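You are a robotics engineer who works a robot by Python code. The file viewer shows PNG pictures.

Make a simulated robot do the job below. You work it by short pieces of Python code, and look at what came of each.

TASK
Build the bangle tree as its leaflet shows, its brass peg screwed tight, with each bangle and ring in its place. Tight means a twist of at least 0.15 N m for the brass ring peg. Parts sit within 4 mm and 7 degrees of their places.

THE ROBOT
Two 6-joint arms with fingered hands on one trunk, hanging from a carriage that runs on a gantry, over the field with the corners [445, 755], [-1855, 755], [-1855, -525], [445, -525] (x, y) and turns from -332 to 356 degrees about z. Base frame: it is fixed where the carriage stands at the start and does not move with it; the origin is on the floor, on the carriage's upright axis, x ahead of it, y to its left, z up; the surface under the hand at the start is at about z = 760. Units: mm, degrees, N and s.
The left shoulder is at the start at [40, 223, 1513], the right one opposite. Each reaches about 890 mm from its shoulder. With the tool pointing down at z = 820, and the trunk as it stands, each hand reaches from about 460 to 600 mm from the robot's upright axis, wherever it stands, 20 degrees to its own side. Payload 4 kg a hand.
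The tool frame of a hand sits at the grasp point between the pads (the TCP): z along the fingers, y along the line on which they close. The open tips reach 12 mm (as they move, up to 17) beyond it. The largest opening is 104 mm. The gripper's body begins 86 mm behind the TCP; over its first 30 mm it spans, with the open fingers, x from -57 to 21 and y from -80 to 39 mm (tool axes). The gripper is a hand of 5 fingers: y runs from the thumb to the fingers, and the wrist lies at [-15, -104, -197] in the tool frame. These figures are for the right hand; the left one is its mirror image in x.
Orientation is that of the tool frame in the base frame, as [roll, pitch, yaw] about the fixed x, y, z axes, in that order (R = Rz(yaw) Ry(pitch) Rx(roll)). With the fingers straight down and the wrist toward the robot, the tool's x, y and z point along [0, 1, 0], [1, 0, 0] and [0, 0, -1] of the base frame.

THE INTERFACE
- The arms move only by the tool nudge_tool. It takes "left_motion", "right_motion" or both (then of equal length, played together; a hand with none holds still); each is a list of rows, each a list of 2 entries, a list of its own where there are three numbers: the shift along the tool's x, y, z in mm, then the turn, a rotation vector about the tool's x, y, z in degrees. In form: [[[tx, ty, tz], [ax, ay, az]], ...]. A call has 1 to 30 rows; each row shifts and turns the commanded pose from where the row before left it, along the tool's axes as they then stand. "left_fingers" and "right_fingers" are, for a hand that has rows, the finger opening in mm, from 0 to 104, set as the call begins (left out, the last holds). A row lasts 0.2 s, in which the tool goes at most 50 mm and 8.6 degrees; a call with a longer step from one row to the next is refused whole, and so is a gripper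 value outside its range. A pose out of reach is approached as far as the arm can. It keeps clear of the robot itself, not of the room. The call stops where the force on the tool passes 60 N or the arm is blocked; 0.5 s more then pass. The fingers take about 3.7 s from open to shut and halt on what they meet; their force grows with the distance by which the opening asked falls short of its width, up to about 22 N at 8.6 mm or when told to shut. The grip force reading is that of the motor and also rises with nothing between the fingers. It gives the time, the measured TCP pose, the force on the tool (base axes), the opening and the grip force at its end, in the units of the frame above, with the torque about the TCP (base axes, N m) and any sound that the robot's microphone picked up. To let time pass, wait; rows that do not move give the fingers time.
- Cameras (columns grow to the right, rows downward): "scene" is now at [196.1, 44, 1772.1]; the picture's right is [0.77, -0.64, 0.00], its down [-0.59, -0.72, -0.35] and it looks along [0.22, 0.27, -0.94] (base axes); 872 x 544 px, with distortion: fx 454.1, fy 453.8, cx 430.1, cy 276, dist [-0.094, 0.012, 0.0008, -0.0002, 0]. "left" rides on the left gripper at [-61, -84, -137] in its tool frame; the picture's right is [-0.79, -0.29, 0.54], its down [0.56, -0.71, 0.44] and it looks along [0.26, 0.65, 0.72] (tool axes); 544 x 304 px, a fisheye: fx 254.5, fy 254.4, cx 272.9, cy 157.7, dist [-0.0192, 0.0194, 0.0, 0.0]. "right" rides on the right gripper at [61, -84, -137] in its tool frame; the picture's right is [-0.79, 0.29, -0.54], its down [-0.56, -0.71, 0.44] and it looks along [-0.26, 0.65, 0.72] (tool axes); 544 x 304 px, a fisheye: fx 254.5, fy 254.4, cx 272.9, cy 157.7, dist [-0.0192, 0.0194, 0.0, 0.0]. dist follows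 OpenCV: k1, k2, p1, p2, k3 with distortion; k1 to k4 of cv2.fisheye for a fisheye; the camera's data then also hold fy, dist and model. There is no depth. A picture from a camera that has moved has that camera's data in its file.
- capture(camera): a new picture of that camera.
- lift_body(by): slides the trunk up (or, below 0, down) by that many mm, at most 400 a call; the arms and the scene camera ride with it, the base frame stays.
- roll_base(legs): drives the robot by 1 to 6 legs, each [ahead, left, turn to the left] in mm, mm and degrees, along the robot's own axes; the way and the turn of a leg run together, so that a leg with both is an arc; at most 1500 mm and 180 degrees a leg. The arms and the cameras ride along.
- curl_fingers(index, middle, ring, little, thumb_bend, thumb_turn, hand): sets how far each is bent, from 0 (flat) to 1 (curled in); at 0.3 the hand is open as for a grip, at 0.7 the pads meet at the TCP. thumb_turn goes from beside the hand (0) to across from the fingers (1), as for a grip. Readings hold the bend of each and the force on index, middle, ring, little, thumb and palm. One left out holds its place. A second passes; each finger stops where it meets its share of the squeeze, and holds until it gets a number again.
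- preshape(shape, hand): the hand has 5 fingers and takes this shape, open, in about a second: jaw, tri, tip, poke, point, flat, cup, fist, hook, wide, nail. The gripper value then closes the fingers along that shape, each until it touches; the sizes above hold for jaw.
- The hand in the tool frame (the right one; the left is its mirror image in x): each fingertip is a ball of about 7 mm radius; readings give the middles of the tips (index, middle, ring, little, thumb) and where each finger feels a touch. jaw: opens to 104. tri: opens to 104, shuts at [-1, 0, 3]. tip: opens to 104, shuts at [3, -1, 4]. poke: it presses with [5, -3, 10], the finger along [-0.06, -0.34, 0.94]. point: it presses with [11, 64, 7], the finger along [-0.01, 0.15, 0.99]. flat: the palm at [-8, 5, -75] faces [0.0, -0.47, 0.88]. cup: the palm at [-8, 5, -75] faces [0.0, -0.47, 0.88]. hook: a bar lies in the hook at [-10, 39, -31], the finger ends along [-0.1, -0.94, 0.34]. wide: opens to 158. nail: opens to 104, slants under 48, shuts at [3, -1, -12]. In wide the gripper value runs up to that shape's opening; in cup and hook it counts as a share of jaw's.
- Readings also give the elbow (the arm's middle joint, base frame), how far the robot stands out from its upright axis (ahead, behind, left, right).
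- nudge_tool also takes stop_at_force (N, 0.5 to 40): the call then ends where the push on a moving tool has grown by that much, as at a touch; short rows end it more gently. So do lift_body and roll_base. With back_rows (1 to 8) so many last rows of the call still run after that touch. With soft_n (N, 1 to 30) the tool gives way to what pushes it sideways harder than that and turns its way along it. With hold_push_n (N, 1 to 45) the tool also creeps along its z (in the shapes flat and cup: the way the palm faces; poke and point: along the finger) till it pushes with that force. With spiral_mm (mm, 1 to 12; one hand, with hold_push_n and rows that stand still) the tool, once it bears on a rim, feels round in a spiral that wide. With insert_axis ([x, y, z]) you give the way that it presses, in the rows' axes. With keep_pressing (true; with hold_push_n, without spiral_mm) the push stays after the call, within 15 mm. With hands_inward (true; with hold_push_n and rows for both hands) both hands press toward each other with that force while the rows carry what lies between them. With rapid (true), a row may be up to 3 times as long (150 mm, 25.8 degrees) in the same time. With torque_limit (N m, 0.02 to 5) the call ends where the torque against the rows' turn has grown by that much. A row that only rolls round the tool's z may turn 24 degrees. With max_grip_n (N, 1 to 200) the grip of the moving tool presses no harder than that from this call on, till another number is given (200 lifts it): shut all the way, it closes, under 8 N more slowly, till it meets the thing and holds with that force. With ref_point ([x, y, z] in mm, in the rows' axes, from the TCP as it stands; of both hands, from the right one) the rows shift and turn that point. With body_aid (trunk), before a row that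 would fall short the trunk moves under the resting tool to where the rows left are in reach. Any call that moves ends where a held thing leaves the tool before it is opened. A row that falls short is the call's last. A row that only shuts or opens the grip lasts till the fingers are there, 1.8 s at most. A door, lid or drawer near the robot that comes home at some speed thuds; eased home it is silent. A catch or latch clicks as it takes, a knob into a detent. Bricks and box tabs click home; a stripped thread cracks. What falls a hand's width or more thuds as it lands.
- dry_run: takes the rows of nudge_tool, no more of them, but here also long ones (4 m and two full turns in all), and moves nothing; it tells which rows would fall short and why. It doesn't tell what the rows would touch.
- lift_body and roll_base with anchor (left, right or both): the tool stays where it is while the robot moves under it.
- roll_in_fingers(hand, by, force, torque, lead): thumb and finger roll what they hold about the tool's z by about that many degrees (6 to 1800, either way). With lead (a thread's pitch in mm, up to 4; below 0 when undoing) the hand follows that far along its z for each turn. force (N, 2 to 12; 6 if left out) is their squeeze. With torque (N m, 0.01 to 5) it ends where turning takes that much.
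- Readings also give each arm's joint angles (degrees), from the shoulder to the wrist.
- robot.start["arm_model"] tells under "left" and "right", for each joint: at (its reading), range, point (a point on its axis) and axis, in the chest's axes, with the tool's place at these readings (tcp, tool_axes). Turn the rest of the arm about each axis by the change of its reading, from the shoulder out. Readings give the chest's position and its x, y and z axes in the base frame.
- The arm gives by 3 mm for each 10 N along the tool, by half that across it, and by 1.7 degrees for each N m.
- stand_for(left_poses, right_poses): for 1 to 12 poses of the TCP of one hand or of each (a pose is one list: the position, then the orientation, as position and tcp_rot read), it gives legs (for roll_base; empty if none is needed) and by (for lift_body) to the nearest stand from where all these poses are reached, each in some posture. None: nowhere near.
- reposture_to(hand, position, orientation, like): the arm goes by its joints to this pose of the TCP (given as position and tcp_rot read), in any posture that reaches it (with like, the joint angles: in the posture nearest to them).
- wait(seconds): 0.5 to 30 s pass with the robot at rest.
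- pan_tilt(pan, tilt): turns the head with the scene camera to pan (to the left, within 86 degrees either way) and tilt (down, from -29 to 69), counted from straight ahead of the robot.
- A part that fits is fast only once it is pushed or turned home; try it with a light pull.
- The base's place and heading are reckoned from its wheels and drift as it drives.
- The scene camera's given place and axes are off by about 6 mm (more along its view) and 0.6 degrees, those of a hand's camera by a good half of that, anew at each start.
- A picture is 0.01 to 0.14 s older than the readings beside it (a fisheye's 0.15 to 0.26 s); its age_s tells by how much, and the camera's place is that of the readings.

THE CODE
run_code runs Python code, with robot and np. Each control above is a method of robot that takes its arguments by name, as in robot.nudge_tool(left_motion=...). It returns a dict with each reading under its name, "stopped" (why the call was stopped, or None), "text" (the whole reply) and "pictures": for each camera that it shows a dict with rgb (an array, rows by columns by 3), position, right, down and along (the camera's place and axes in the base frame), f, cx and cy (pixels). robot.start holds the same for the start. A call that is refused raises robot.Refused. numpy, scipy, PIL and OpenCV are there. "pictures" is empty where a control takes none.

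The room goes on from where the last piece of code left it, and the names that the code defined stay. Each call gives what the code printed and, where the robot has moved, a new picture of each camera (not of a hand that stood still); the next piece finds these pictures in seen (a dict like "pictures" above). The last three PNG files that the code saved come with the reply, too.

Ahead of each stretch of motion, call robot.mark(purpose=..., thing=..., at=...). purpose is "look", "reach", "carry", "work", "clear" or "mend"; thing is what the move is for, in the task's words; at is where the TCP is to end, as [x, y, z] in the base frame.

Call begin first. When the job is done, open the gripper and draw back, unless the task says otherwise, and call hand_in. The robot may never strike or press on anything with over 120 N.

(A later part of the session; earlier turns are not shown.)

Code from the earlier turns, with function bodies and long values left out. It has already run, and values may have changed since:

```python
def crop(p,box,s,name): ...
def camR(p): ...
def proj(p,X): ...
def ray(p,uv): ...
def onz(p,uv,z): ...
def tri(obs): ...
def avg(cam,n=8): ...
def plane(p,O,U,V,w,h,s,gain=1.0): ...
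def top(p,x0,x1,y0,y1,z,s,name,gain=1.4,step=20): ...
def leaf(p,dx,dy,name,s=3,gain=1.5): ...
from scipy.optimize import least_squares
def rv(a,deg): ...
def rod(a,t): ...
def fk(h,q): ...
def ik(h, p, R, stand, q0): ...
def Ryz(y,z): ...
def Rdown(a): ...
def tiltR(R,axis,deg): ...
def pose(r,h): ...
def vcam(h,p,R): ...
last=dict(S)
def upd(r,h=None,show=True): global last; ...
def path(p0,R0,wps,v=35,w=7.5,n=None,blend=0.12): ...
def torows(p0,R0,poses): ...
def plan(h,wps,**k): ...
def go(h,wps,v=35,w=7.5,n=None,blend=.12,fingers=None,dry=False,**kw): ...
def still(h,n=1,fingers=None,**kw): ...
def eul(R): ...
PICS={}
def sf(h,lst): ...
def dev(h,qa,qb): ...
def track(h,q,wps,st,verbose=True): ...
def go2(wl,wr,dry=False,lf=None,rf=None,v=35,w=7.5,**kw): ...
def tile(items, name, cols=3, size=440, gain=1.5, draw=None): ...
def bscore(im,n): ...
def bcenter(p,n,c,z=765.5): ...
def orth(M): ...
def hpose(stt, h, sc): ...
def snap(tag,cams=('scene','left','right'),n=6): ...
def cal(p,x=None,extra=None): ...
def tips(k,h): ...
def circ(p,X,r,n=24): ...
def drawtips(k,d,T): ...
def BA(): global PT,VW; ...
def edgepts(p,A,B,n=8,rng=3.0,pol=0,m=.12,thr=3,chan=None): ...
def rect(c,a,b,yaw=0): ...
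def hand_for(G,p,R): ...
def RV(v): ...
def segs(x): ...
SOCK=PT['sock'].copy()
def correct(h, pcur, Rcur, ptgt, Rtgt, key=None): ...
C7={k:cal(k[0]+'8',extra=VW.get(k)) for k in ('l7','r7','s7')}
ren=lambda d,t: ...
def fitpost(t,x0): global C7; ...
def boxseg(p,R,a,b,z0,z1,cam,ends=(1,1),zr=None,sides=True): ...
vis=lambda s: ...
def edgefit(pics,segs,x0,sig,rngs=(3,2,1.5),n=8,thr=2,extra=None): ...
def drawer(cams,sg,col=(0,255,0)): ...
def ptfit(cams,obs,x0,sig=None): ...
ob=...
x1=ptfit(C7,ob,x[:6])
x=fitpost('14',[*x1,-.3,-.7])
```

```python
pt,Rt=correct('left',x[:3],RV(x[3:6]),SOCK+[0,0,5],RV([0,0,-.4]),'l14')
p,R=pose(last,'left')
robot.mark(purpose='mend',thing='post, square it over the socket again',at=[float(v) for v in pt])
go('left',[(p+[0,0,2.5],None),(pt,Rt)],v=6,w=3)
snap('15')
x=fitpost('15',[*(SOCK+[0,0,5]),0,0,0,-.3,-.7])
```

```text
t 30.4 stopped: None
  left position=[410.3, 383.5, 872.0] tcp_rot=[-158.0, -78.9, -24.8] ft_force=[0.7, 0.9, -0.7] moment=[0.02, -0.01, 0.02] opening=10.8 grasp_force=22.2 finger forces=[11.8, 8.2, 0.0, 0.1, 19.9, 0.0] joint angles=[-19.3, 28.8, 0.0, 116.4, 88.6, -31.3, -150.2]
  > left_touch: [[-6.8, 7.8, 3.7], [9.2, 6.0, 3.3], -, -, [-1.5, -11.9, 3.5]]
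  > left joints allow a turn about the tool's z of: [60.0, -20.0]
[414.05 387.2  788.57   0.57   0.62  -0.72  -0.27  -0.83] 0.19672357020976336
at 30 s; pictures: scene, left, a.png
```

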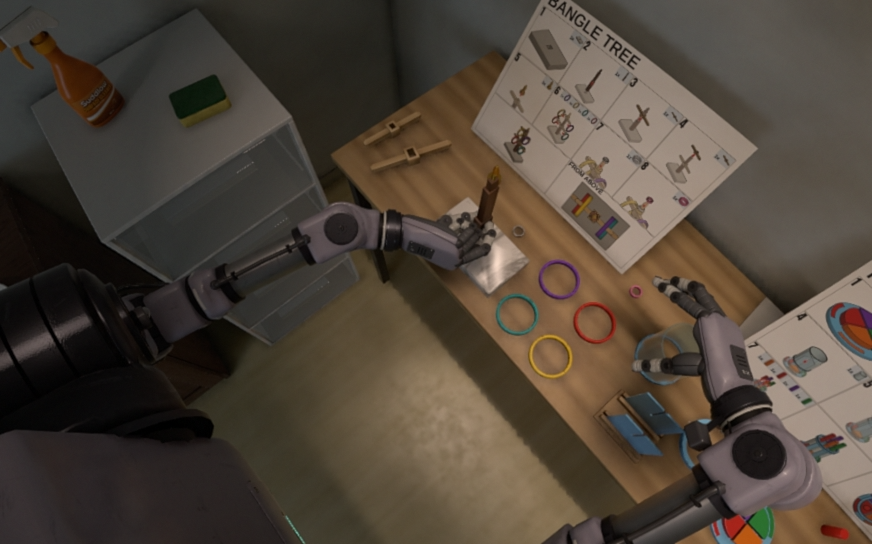

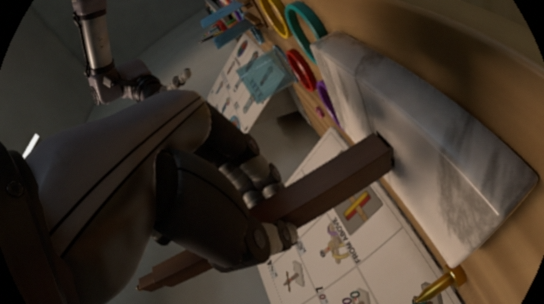

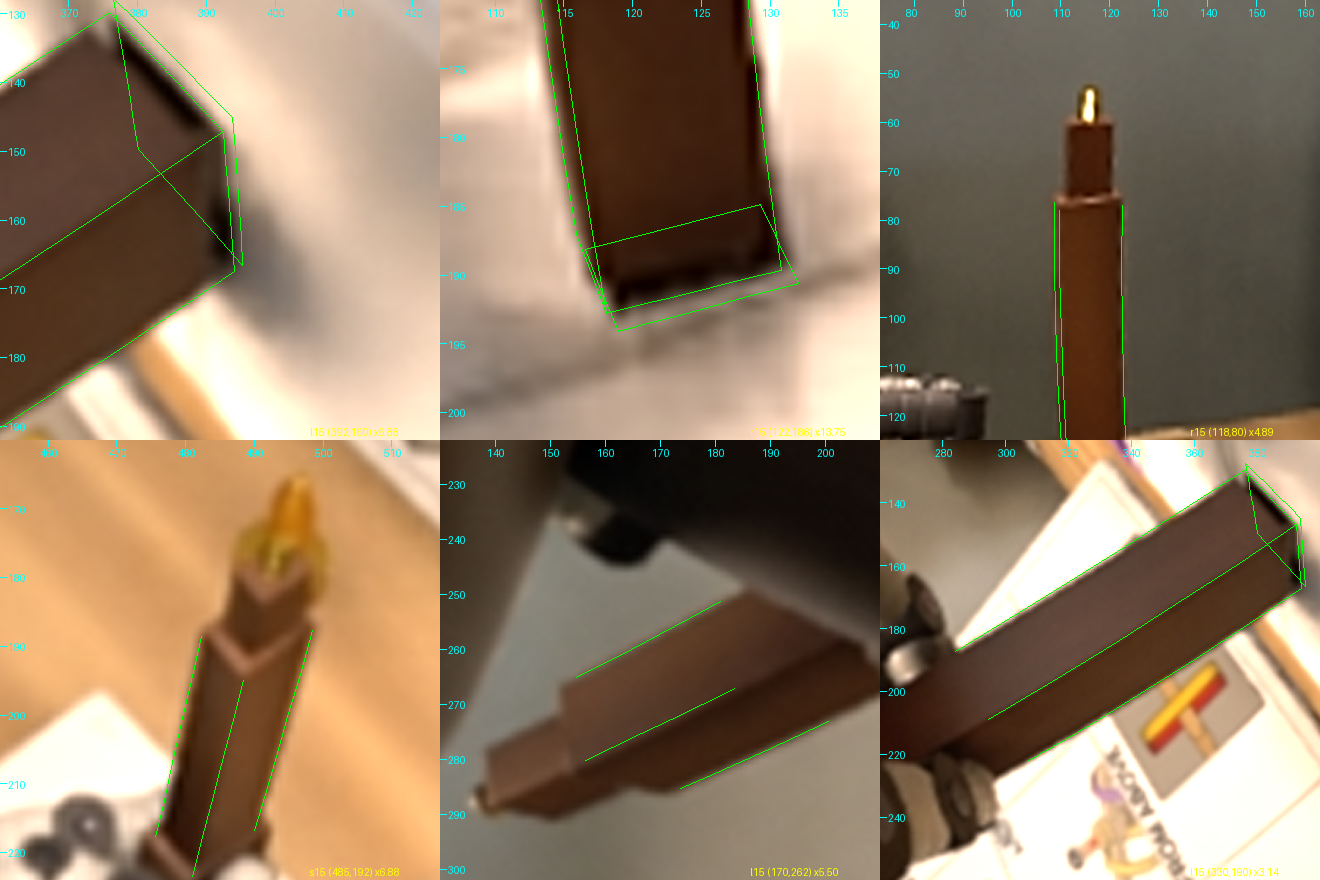

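```python
xc=x[:3].copy(); xc[2]=791
pt,Rt=correct('left',xc,RV(x[3:6]),[415.1,385.9,790.5],RV([0,0.2,-.6]),'l15')
robot.mark(purpose='work',thing='press the post home in the base',at=[float(v) for v in pt-[0,0,24]])
p,R=pose(last,'left')
rows=torows(p,R,[(pt,Rt)]+[(pt-[0,0,d],Rt) for d in (1,3,6,10,14,18,21,24,27)])
upd(robot.nudge_tool(left_motion=rows,stop_at_force=6),'left')
snap('16',n=3)
if last['left_position'][2]<852:
    p,R=pose(last,'left')
    still('left',7,hold_push_n=27,insert_axis=[float(v) for v in R.T@[0,0,-1]])
snap('17')
tile([('r10',116,80,20),('r16',116,80,20),('r17',116,80,20),('r10',122,186,20),('r16',122,186,20),('r17',122,186,20)],'a.png',cols=3,gain=2)
```

```text
t 32.1 stopped: stopped in row 6 (left hand): the force on the tool changed by as much as was asked; the commanded pose now lies on the row's line, as far along as the tool got
  left position=[411.5, 381.2, 866.9] tcp_rot=[-159.2, -79.5, -23.1] ft_force=[-0.6, -1.0, 1.4] moment=[0.01, -0.02, -0.02] opening=10.8 grasp_force=22.1 finger forces=[11.1, 9.8, 0.0, 0.0, 20.6, 0.0] joint angles=[-19.2, 28.1, 0.0, 115.6, 89.8, -31.0, -152.0]
  > left_touch: [[-6.2, 5.9, 3.2], [9.4, 6.1, 3.1], -, -, [1.0, -12.4, 2.6]]
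  > left joints allow a turn about the tool's z of: [60.0, -20.0]
  > stopped in row 6 (left hand): the force on the tool changed by as much as was asked; the commanded pose now lies on the row's line, as far along as the tool got
at 32 s; pictures: scene, left, a.png
```

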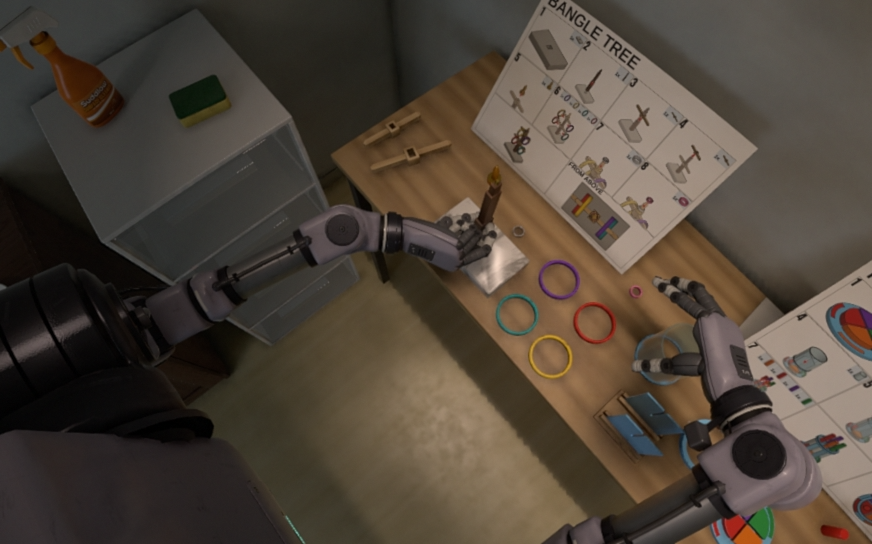

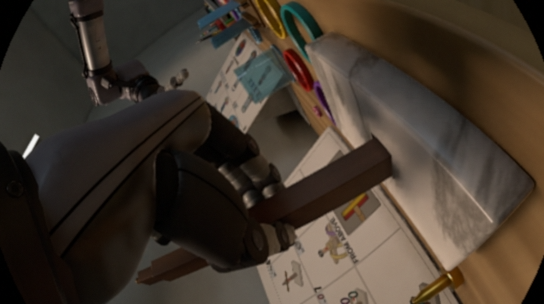

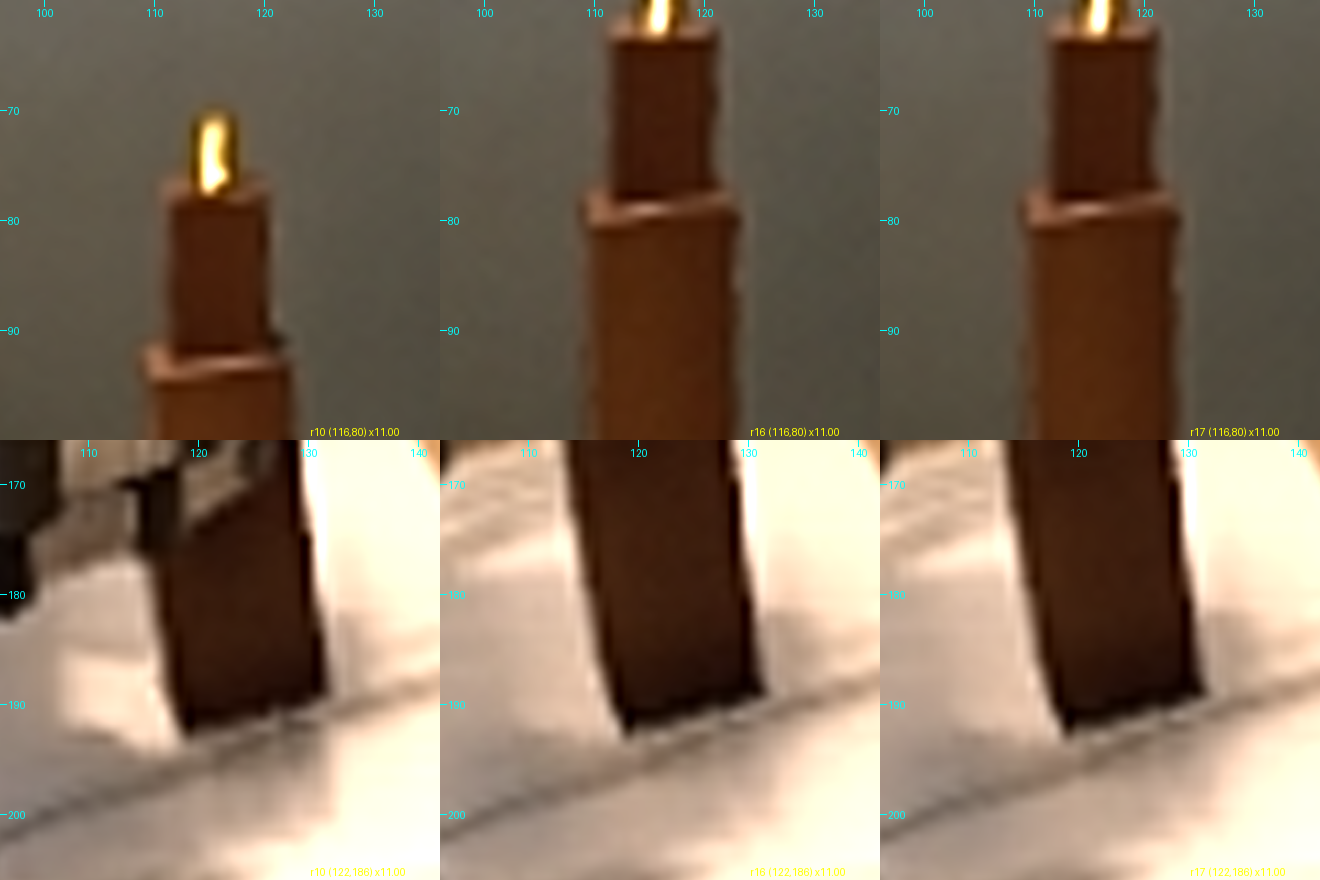

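```python
x=fitpost('17',[414,389,787,3,1,0,-.3,-.7])
tile([('l17',380,155,32),('l8',385,155,32)],'b.png',cols=2,size=640,gain=2.2)
```

```text
[415.72 388.58 787.99   2.88   0.1   -0.47  -0.19  -0.81] 0.20294343346173488
at 32 s; pictures: a.png, b.png
```

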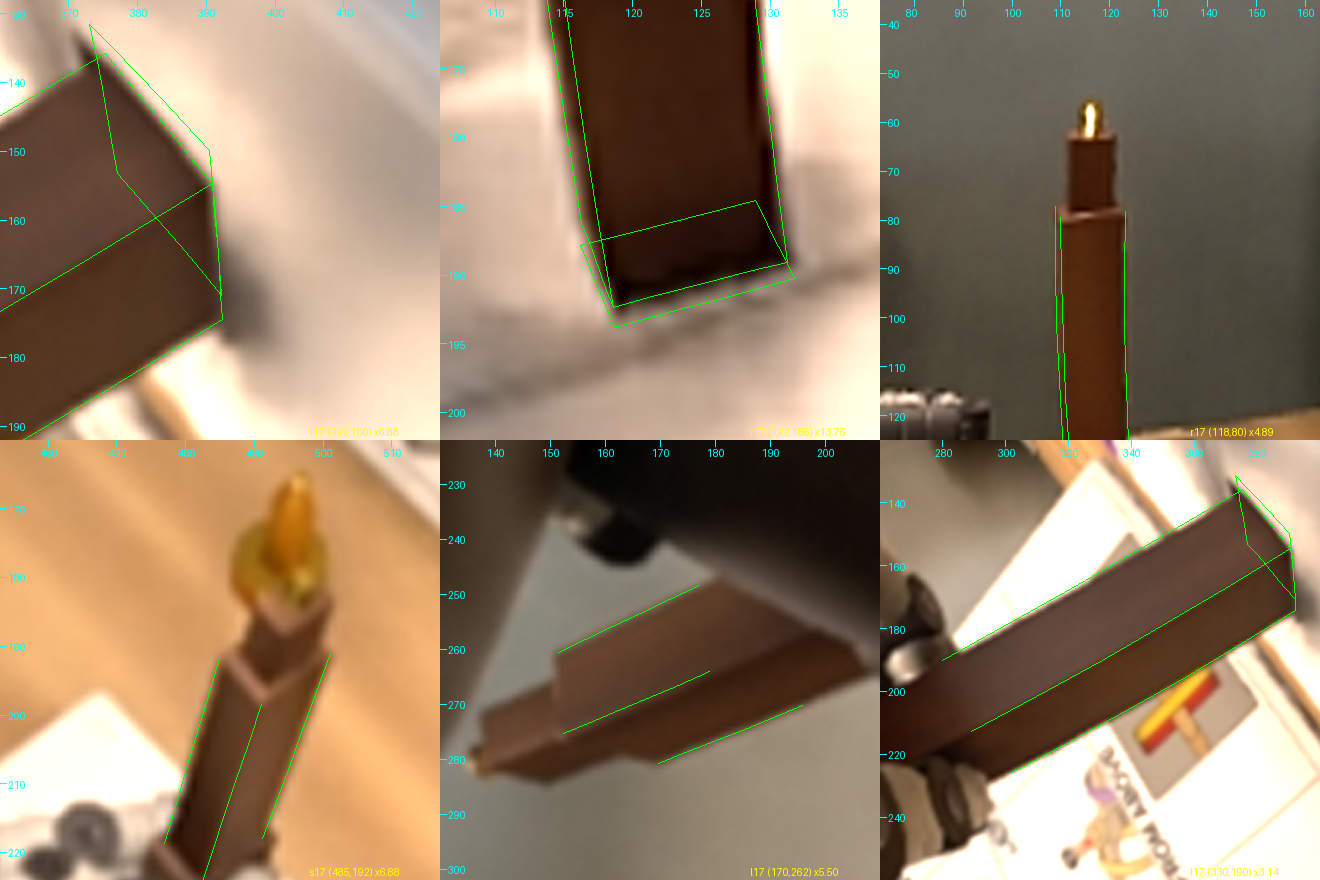

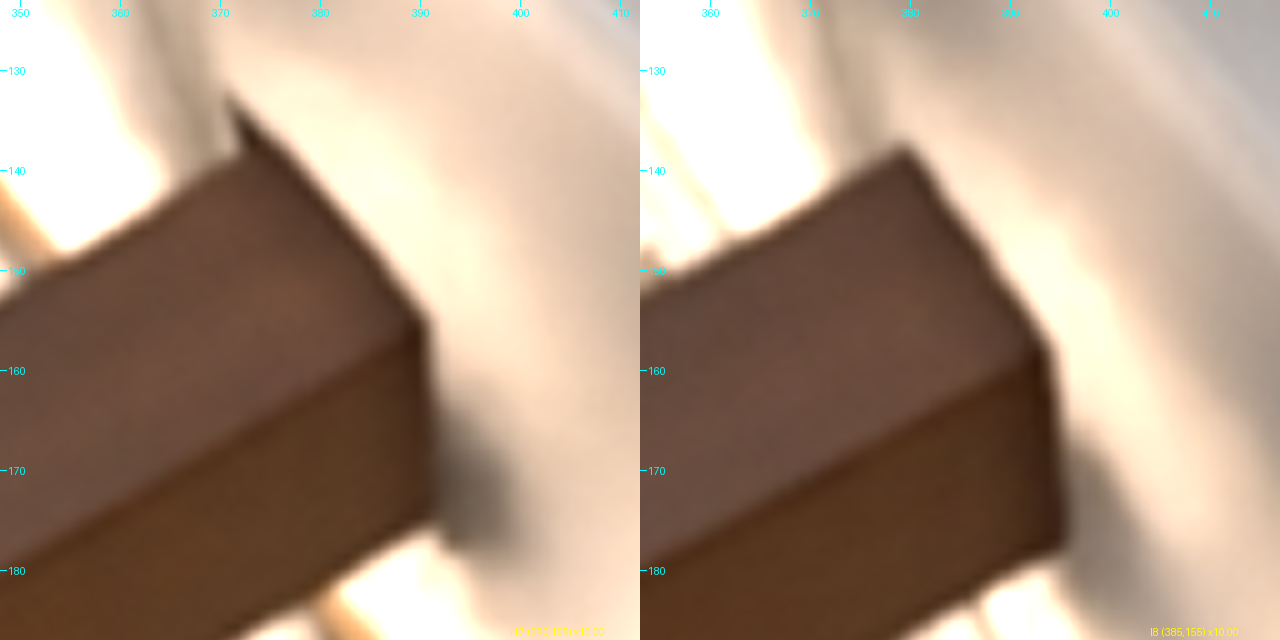

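```python
pt,Rt=correct('left',x[:3],RV(x[3:6]),[415.2,385.8,789.8],RV([0.7,0.2,-.6]),'l17')
p,R=pose(last,'left')
robot.mark(purpose='mend',thing='post, square it over the socket again',at=[float(v) for v in pt])
rows=torows(p,R,[(p+[0,0,2.2],R),(pt+[0,0,.5],Rt),(pt,Rt)])
upd(robot.nudge_tool(left_motion=rows),'left')
snap('18')
x=fitpost('18',[415,386,789,0.7,0,0,-.3,-.7])
tile([('l18',380,155,32),('r18',124,186,16)],'b.png',cols=2,size=640,gain=2.2)
```

```text
t 33.2 stopped: None
  left position=[411.6, 381.3, 870.1] tcp_rot=[-171.4, -79.9, -11.5] ft_force=[0.0, 0.2, -0.6] moment=[-0.02, 0.02, -0.02] opening=10.9 grasp_force=22.3 finger forces=[11.8, 8.3, 0.0, 0.0, 20.0, 0.0] joint angles=[-19.1, 29.8, 0.0, 114.9, 95.3, -30.5, -154.0]
  > left_touch: [[-7.3, 7.3, 4.0], [10.2, 7.3, 2.5], -, -, [-0.4, -12.5, 3.2]]
  > left joints allow a turn about the tool's z of: [60.0, -20.0]
[413.98 387.21 789.45   1.05   0.57  -0.73  -0.3   -0.89] 0.28329865931136033
at 33 s; pictures: scene, a.png, b.png
```

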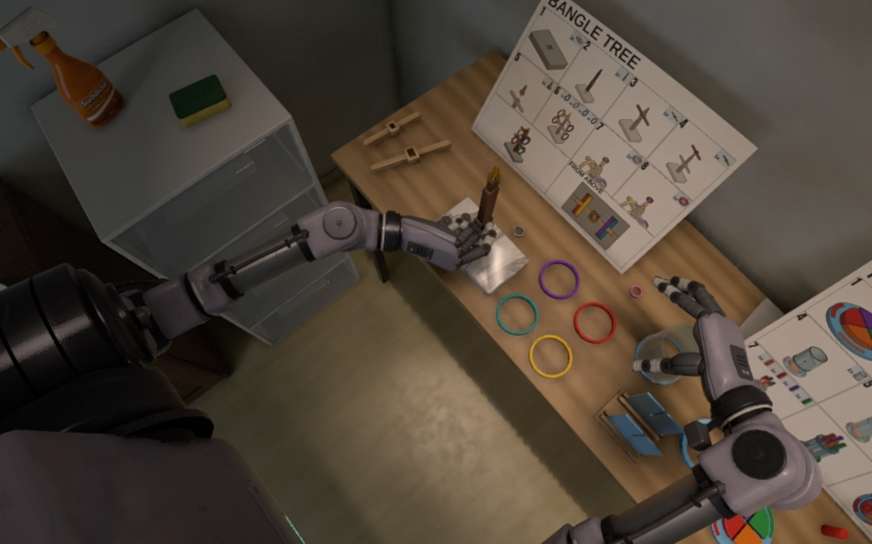

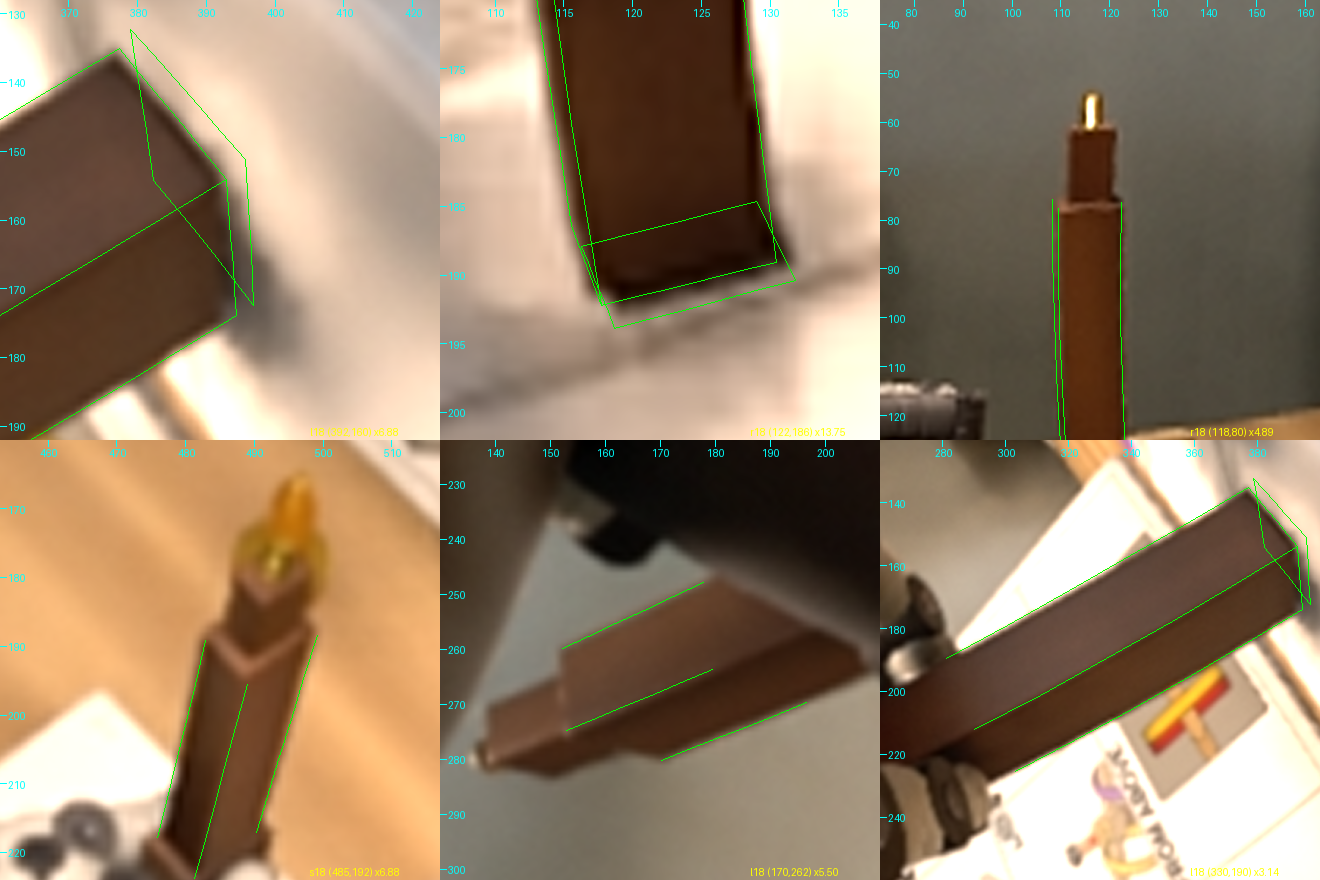

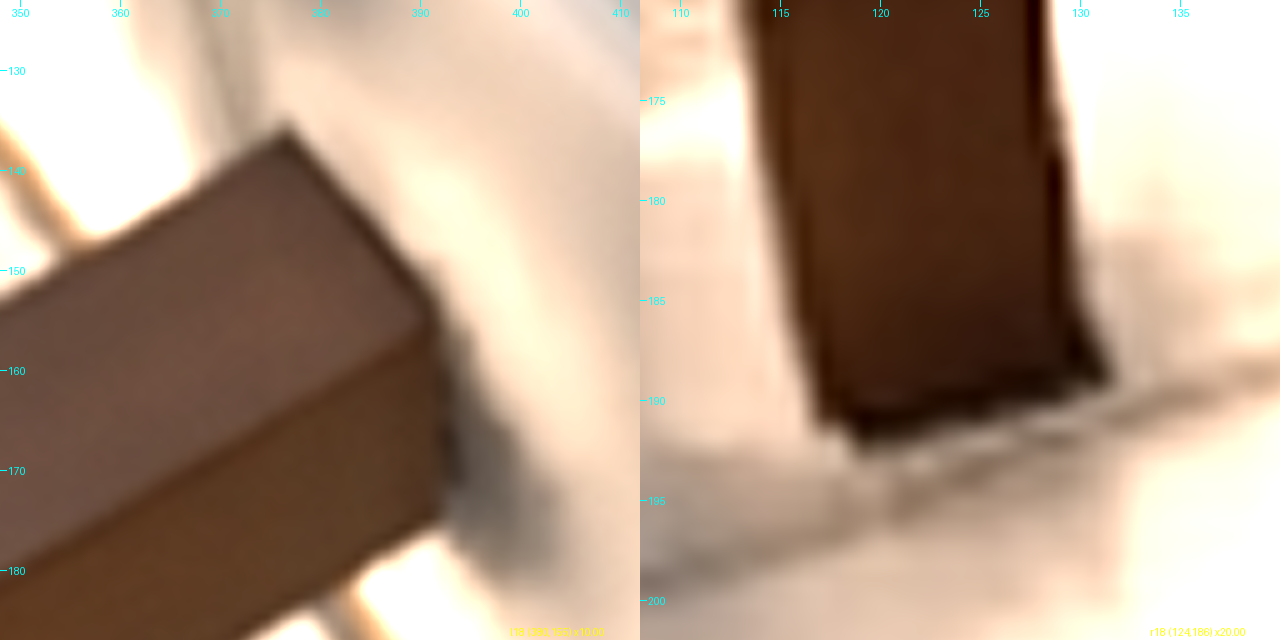

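```python
p,R=pose(last,'left'); pt=p+[1.3,-1.1,0]
robot.mark(purpose='work',thing='press the post home in the base',at=[float(v) for v in pt-[0,0,23]])
rows=torows(p,R,[(pt,R)]+[(pt-[0,0,d],R) for d in (.5,2,3.5,5.5,9,13,17,20,23,26)])
upd(robot.nudge_tool(left_motion=rows,stop_at_force=4),'left')
snap('19',n=3)
if last['left_position'][2]<858:
    p,R=pose(last,'left')
    still('left',7,hold_push_n=27,insert_axis=[float(v) for v in R.T@[0,0,-1]])
snap('20')
tile([('r10',116,80,20),('r19',116,80,20),('r20',116,80,20),('l19',380,160,32),('r19',122,186,20),('r20',122,186,20)],'a.png',cols=3,gain=2)
```

```text
t 34.7 stopped: stopped in row 5 (left hand): the force on the tool changed by as much as was asked; the commanded pose now lies on the row's line, as far along as the tool got
  left position=[412.1, 382.2, 868.5] tcp_rot=[-171.0, -79.9, -12.0] ft_force=[-0.1, 0.7, -0.6] moment=[0.03, -0.02, 0.03] opening=10.5 grasp_force=22.5 finger forces=[10.8, 8.9, 0.1, 0.0, 20.1, 0.1] joint angles=[-18.7, 28.9, 0.0, 114.6, 94.5, -31.0, -153.9]
  > left_touch: [[-6.6, 6.9, 3.9], [10.1, 6.0, 2.6], -, -, [-0.3, -11.4, 3.0]]
  > left joints allow a turn about the tool's z of: [60.0, -20.0]
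  > stopped in row 5 (left hand): the force on the tool changed by as much as was asked; the commanded pose now lies on the row's line, as far along as the tool got
at 35 s; pictures: scene, a.png
```

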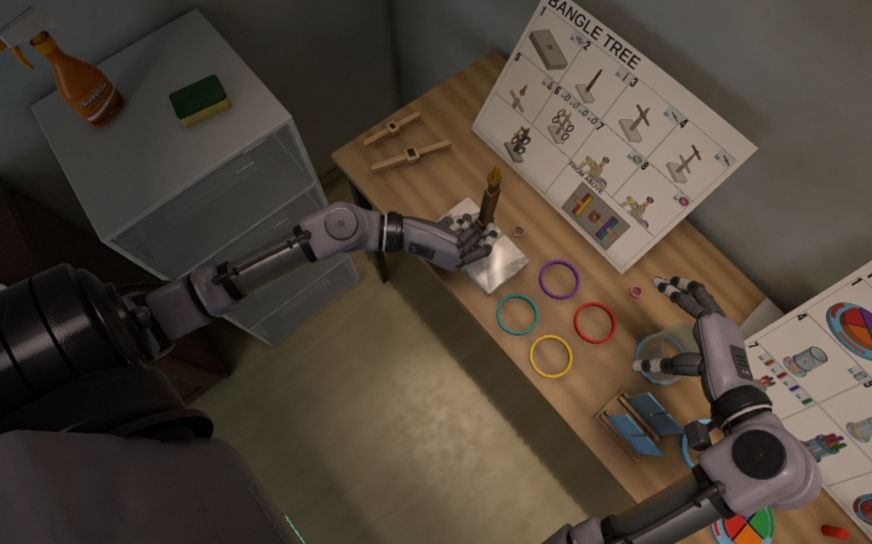

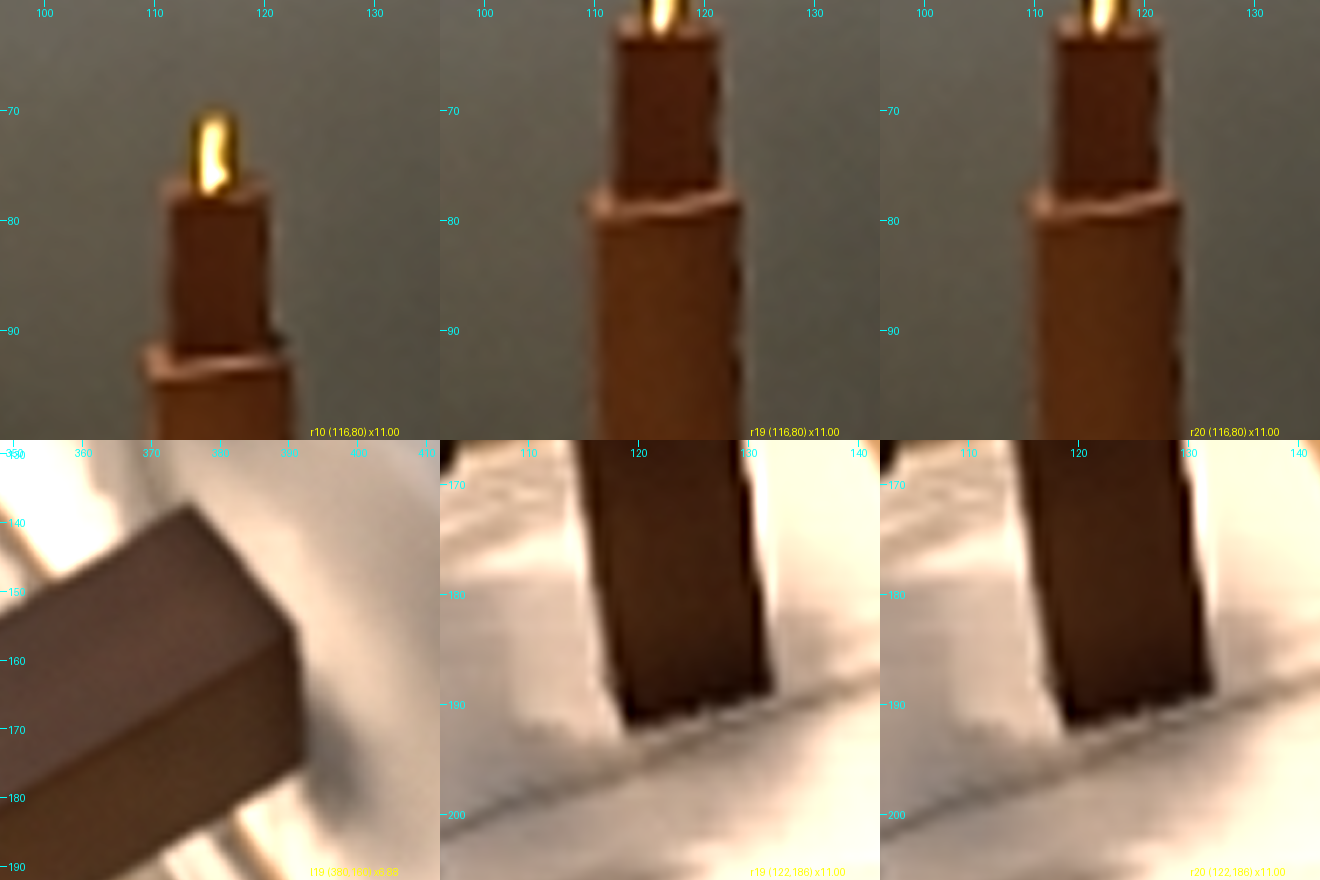

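```python
x=fitpost('20',[415.5,386,788,1,0,0,-.3,-.7])
p,R=pose(last,'left')
still('left',3,hold_push_n=4,spiral_mm=3,insert_axis=[float(v) for v in R.T@[0,0,-1]])
snap('21')
tile([('r10',116,80,20),('r21',116,80,20),('l21',380,160,32),('r21',122,186,20)],'b.png',cols=2,gain=2)
```

```text
[416.07 385.85 789.08   1.02   0.4   -1.25  -0.26  -0.73] 0.20341439493115848
t 40.5 stopped: stopped in row 3 (left hand): it sank and bears again, or is held from two sides; the commanded pose is now the measured one
  left position=[412.4, 381.5, 847.1] tcp_rot=[-171.2, -80.7, -10.3] ft_force=[0.2, 1.0, 2.4] moment=[0.06, 0.05, 0.0] opening=10.5 grasp_force=21.4 finger forces=[11.1, 8.7, 0.1, 0.0, 20.1, 0.0] joint angles=[-18.3, 26.6, 0.0, 110.6, 98.4, -30.7, -160.8]
  > left_mean force: [-0.12, 0.47, 1.05]
  > left_touch: [[-5.4, 6.4, 4.1], [9.2, 6.2, 3.5], -, -, [-0.2, -11.9, 3.3]]
  > right_mean force: [0.01, 0.05, 0.03]
  > left joints allow a turn about the tool's z of: [60.0, -10.0]
  > the left tool went since the first touch: [-0.8, -0.2, -20.0]
  > stopped in row 3 (left hand): it sank and bears again, or is held from two sides; the commanded pose is now the measured one
at 40 s; pictures: scene, left, a.png, b.png
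```

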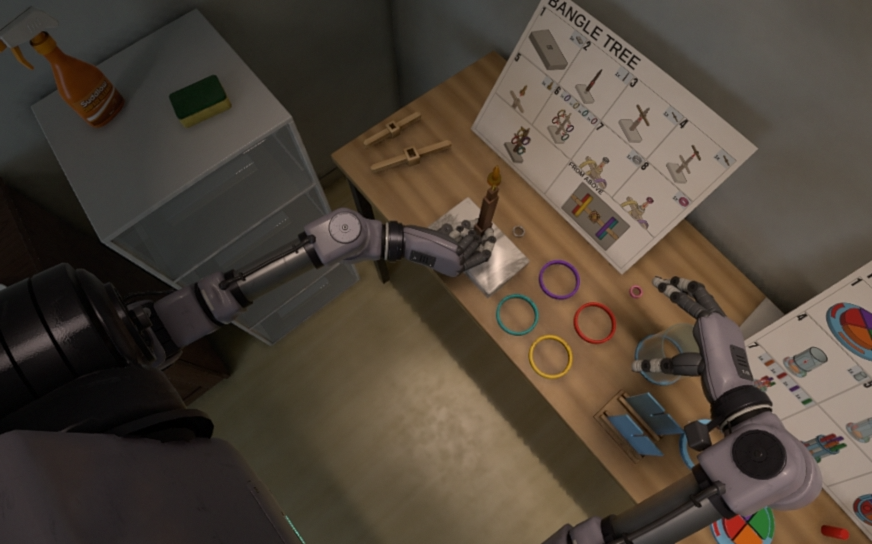

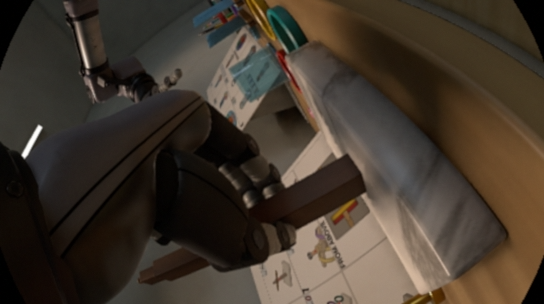

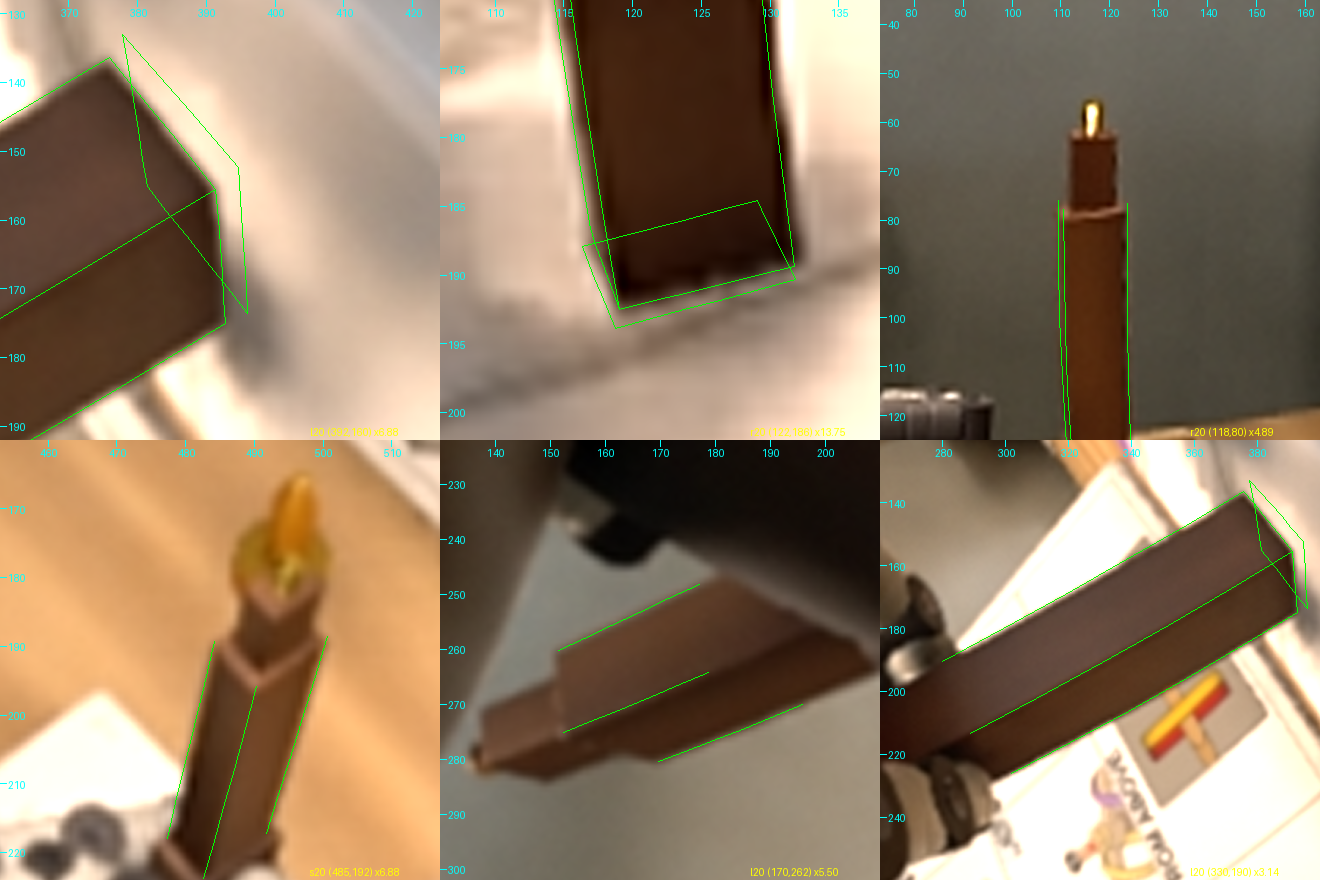

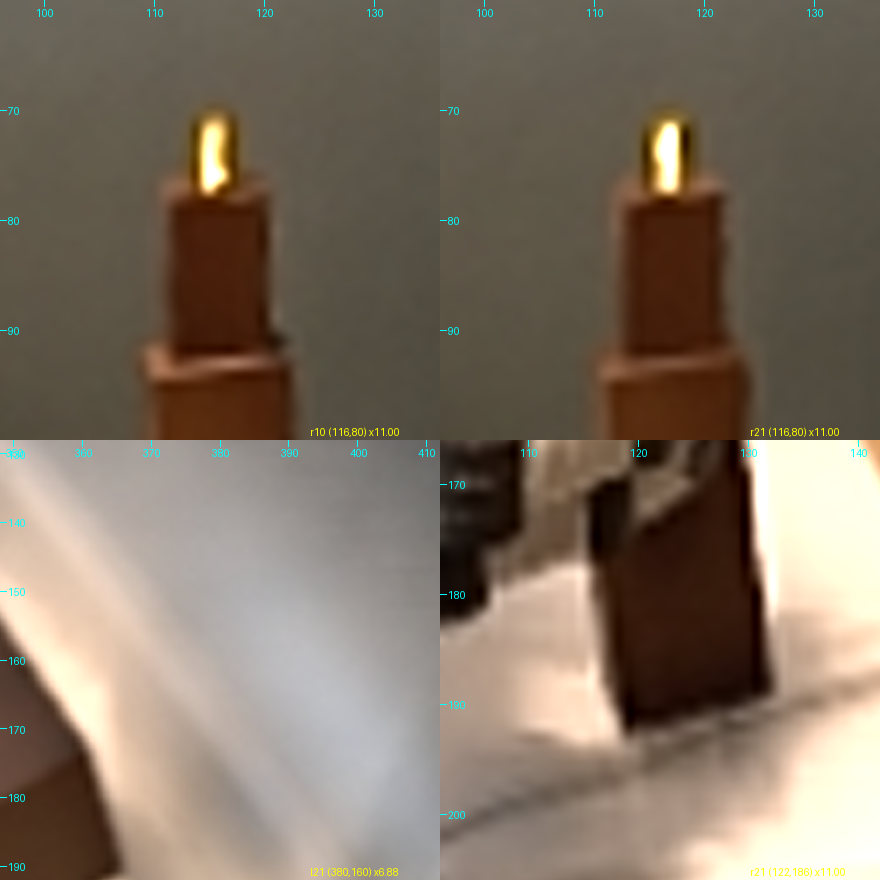

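```python
p,R=pose(last,'left')
still('left',7,hold_push_n=27,insert_axis=[float(v) for v in R.T@[0,0,-1]])
snap('22')
tile([('r21',116,80,20),('r22',116,80,20),('r21',122,186,20),('r22',122,186,20)],'b.png',cols=2,gain=2)
```

```text
t 42.1 stopped: None
  left position=[413.7, 380.2, 836.9] tcp_rot=[-171.4, -81.3, -9.8] ft_force=[-3.4, 1.0, 19.0] moment=[-0.12, -0.08, 0.06] opening=10.1 grasp_force=21.8 finger forces=[11.6, 9.5, 0.0, 0.0, 22.3, 0.0] joint angles=[-17.6, 25.9, 0.0, 107.9, 102.3, -31.4, -166.0]
  > left_mean force: [-3.34, 0.81, 16.34]
  > left_touch: [[-6.5, 6.6, 4.2], [10.1, 6.6, 3.0], -, -, [7.0, -11.5, 2.2]]
  > right_mean force: [0.04, 0.08, -0.08]
  > left joints allow a turn about the tool's z of: [60.0, 0.0]
at 42 s; pictures: scene, left, b.png
```

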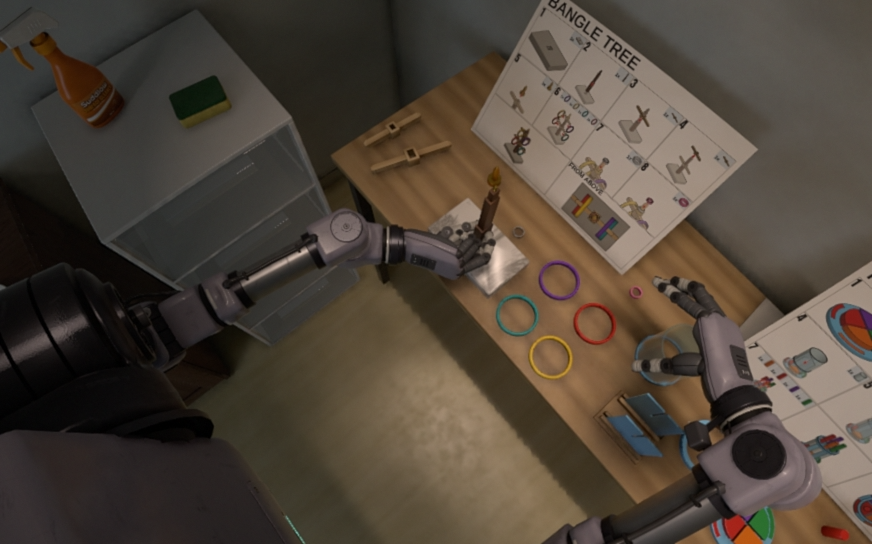

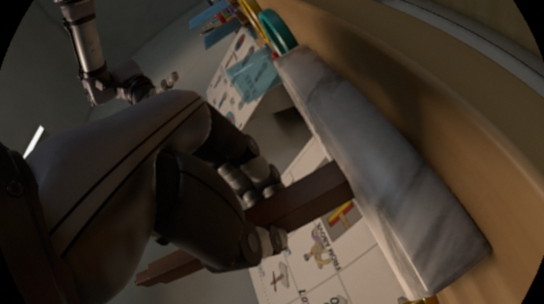

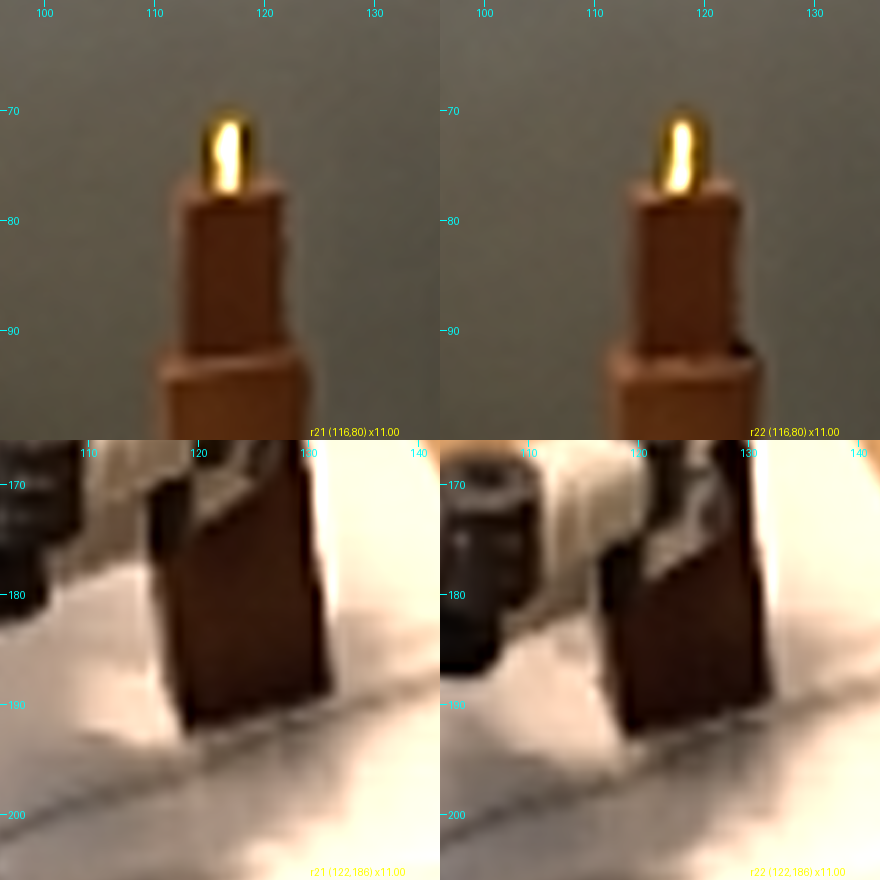

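```python
p,R=pose(last,'left')
robot.mark(purpose='clear',thing='post of the bangle tree',at=[355,384,852])
go('left',[(p+[-1,0,8],None)],v=8)
still('left',1,fingers=42)
# hub centres from earlier views
def hubfit(keys,x0,a,b):
    cams={k:cal(k,extra=VW.get(k)) for k in keys}
    sg=lambda x:{k:rect(x[:3],a+x[4],b+x[4],x[3]) for k in keys}
    x,e=edgefit(cams,sg,x0,[5,5,5,5,1],n=5,thr=1); print(x,e); return x
b1=hubfit(['s10','s2','s0','l1'],[447,620,780,73,0],20,14); b2=hubfit(['s10','s2','s0','l1'],[458,696,780,85,0],15,10)
ya=73; d=np.array([np.cos(np.radians(ya+90)),np.sin(np.radians(ya+90)),0])
g1=b1[:3]+d*42; g1[2]=830; print(g1)
p,R=pose(last,'left')
wps=[(p+[-55,0,6],None),([365,520,900],Rdown(-10)),(g1,Rdown(ya))]
r=go('left',wps,dry=True,v=45,w=8.3) if len(plan('left',wps,v=45,w=8.3))<=30 else print(len(plan('left',wps,v=45,w=8.3)))
```

```text
t 43.2 stopped: None
  left position=[412.0, 381.5, 838.3] tcp_rot=[-170.7, -80.7, -10.6] ft_force=[1.2, 0.4, 3.4] moment=[0.01, -0.02, 0.0] opening=10.0 grasp_force=21.9 finger forces=[10.4, 9.4, 0.0, 0.0, 20.4, 0.0] joint angles=[-17.9, 26.1, 0.0, 108.8, 100.5, -31.2, -163.9]
  > left_touch: [[-6.1, 6.4, 4.0], [9.8, 5.9, 3.1], -, -, [6.3, -12.0, 2.5]]
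  > left joints allow a turn about the tool's z of: [60.0, -10.0]
t 44.8 stopped: None
  left position=[411.6, 380.6, 836.1] tcp_rot=[-171.4, -80.7, -10.0] ft_force=[0.3, 0.3, -0.1] moment=[0.05, -0.02, 0.0] opening=42.2 grasp_force=0.0 finger forces=[0.0, 0.0, 0.1, 0.1, 0.1, 0.1] joint angles=[-17.9, 26.0, 0.0, 108.6, 100.5, -31.3, -163.9]
  > left_mean force: [0.13, -0.04, 1.06]
  > right_mean force: [0.08, 0.16, 0.21]
  > left joints allow a turn about the tool's z of: [60.0, -10.0]
[445.93 618.75 781.73  72.69  -0.82] 0.1017960935181061
[456.26 693.89 783.24  86.31  -1.51] 0.1229898556971637
[405.77 631.02 830.  ]
26 every row is in reach
left fingertips at the last pose, as now bent (base frame): [[423.0, 656.0, 828.0], [405.0, 661.0, 828.0], [380.0, 632.0, 887.0], [364.0, 634.0, 894.0], [398.0, 604.0, 829.0]]
at 45 s; pictures: scene, left
```

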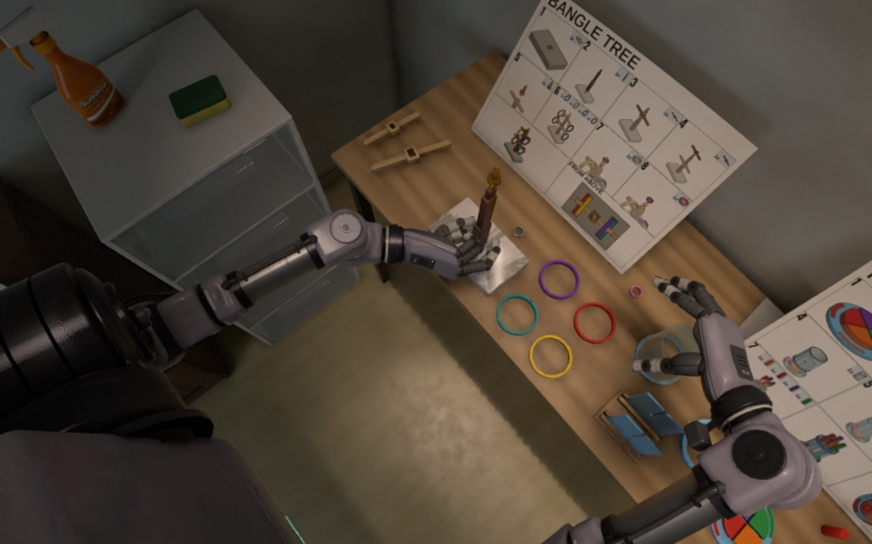

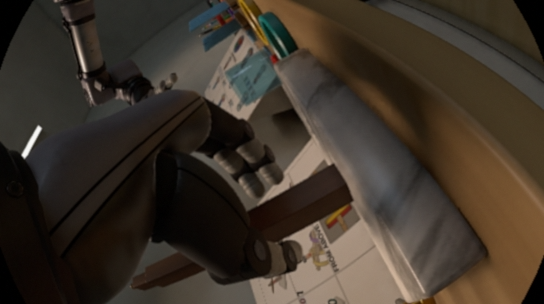

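```python
def handpts(h,op):
    o=op/2+7; P=[]
    for x in (-9,10):
        P+=[(x,o,4,8),(x,o*.6+28,-14,9),(x,o*.35+44,-42,11),(x,o*.15+40,-65,11),(x,28,-88,13)]
    for x in (31,50): P+=[(x,-8,-58,9),(x,15,-40,10),(x,30,-60,11),(x,25,-90,13)]
    P+=[(0,-o,2,9),(0,-o*.7-22,-18,10),(0,-o*.4-36,-48,13),(0,-45,-80,18),(0,-50,-110,22),(30,-20,-105,28),(15,-60,-145,36),(-61,-84,-137,25),(-40,-84,-160,18),(15,-104,-197,58)]
    P=np.array(P,float)
    if h=='right': P[:,0]*=-1
    return P
def segd(X,A,B):
    A,B=np.array(A,float),np.array(B,float); t=np.clip((X-A)@(B-A)/((B-A)@(B-A)),0,1); return np.linalg.norm(X-A-t[:,None]*(B-A),axis=1)
def boxd(X,lo,hi): return np.linalg.norm(np.maximum(np.maximum(np.array(lo)-X,X-np.array(hi)),0),axis=1)
LN=np.array([-263,0,146.]);LN/=np.linalg.norm(LN); LV=np.array([146,0,263.]);LV/=np.linalg.norm(LV)
def leafd(X):
    Y=X-[590,0,762]; L=np.c_[Y@LV,Y[:,1],Y@LN]; return np.minimum(boxd(L,[0,176,-3],[301,598,0]),boxd(L,[0,-465,-3],[301,-40,0]))
OBST={'post':lambda X:segd(X,[415,386,780],[415,386,985])-14,'table':lambda X:boxd(X,[326,-700,720],[780,735,760]),'base':lambda X:boxd(X,[365,301,760],[465,471,787]),
'leaf':leafd,'cab':lambda X:boxd(X,[-120,770,0],[300,1250,880]),'peg':lambda X:segd(X,[540,478,765],[540,478,805])-10,'caddy':lambda X:np.minimum(boxd(X,[350,-70,760],[430,35,870]),boxd(X,[475,-25,760],[575,75,870]))}
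def clear(h,wps,op=44,start=None,**k):
    p0,R0=start or pose(last,h); H=handpts(h,op); out={}
    for i,(p,R) in enumerate(path(p0,R0,wps,n=60,**k)):
        X=H[:,:3]@R.T+p
        for n,f in OBST.items():
            d=f(X)-H[:,3]; j=d.argmin()
            if n not in out or d[j]<out[n][0]: out[n]=(round(float(d[j])),i,int(j))
    print({n:v for n,v in out.items() if v[0]<60}); return out
o=clear('left',wps,42,v=45,w=8.3)
if min(v[0] for v in o.values())>0:
    robot.mark(purpose='reach',thing='long bar of the bangle tree',at=[406,631,774])
    go('left',wps,v=45,w=8.3)
    snap('23')
    top(cal('l23'),340,560,560,740,782,5,'a.png'); crop(PICS['r23'],(60,50,200,240),6,'b.png')
```

```text
{'post': (2, 0, 18), 'table': (53, 0, 25), 'base': (32, 0, 0)}
t 50.6 stopped: None
  left position=[407.7, 630.7, 831.9] tcp_rot=[-179.9, -0.2, 162.6] ft_force=[0.0, 0.6, 0.1] moment=[-0.03, 0.01, 0.0] opening=42.0 grasp_force=0.0 finger forces=[0.1, 0.1, 0.1, 0.0, 0.1, 0.0] joint angles=[8.7, 20.9, 0.0, 91.0, -14.2, -87.9, 70.6]
  > left joints allow a turn about the tool's z of: [200.0, -60.0]
at 51 s; pictures: scene, left, a.png, b.png
```

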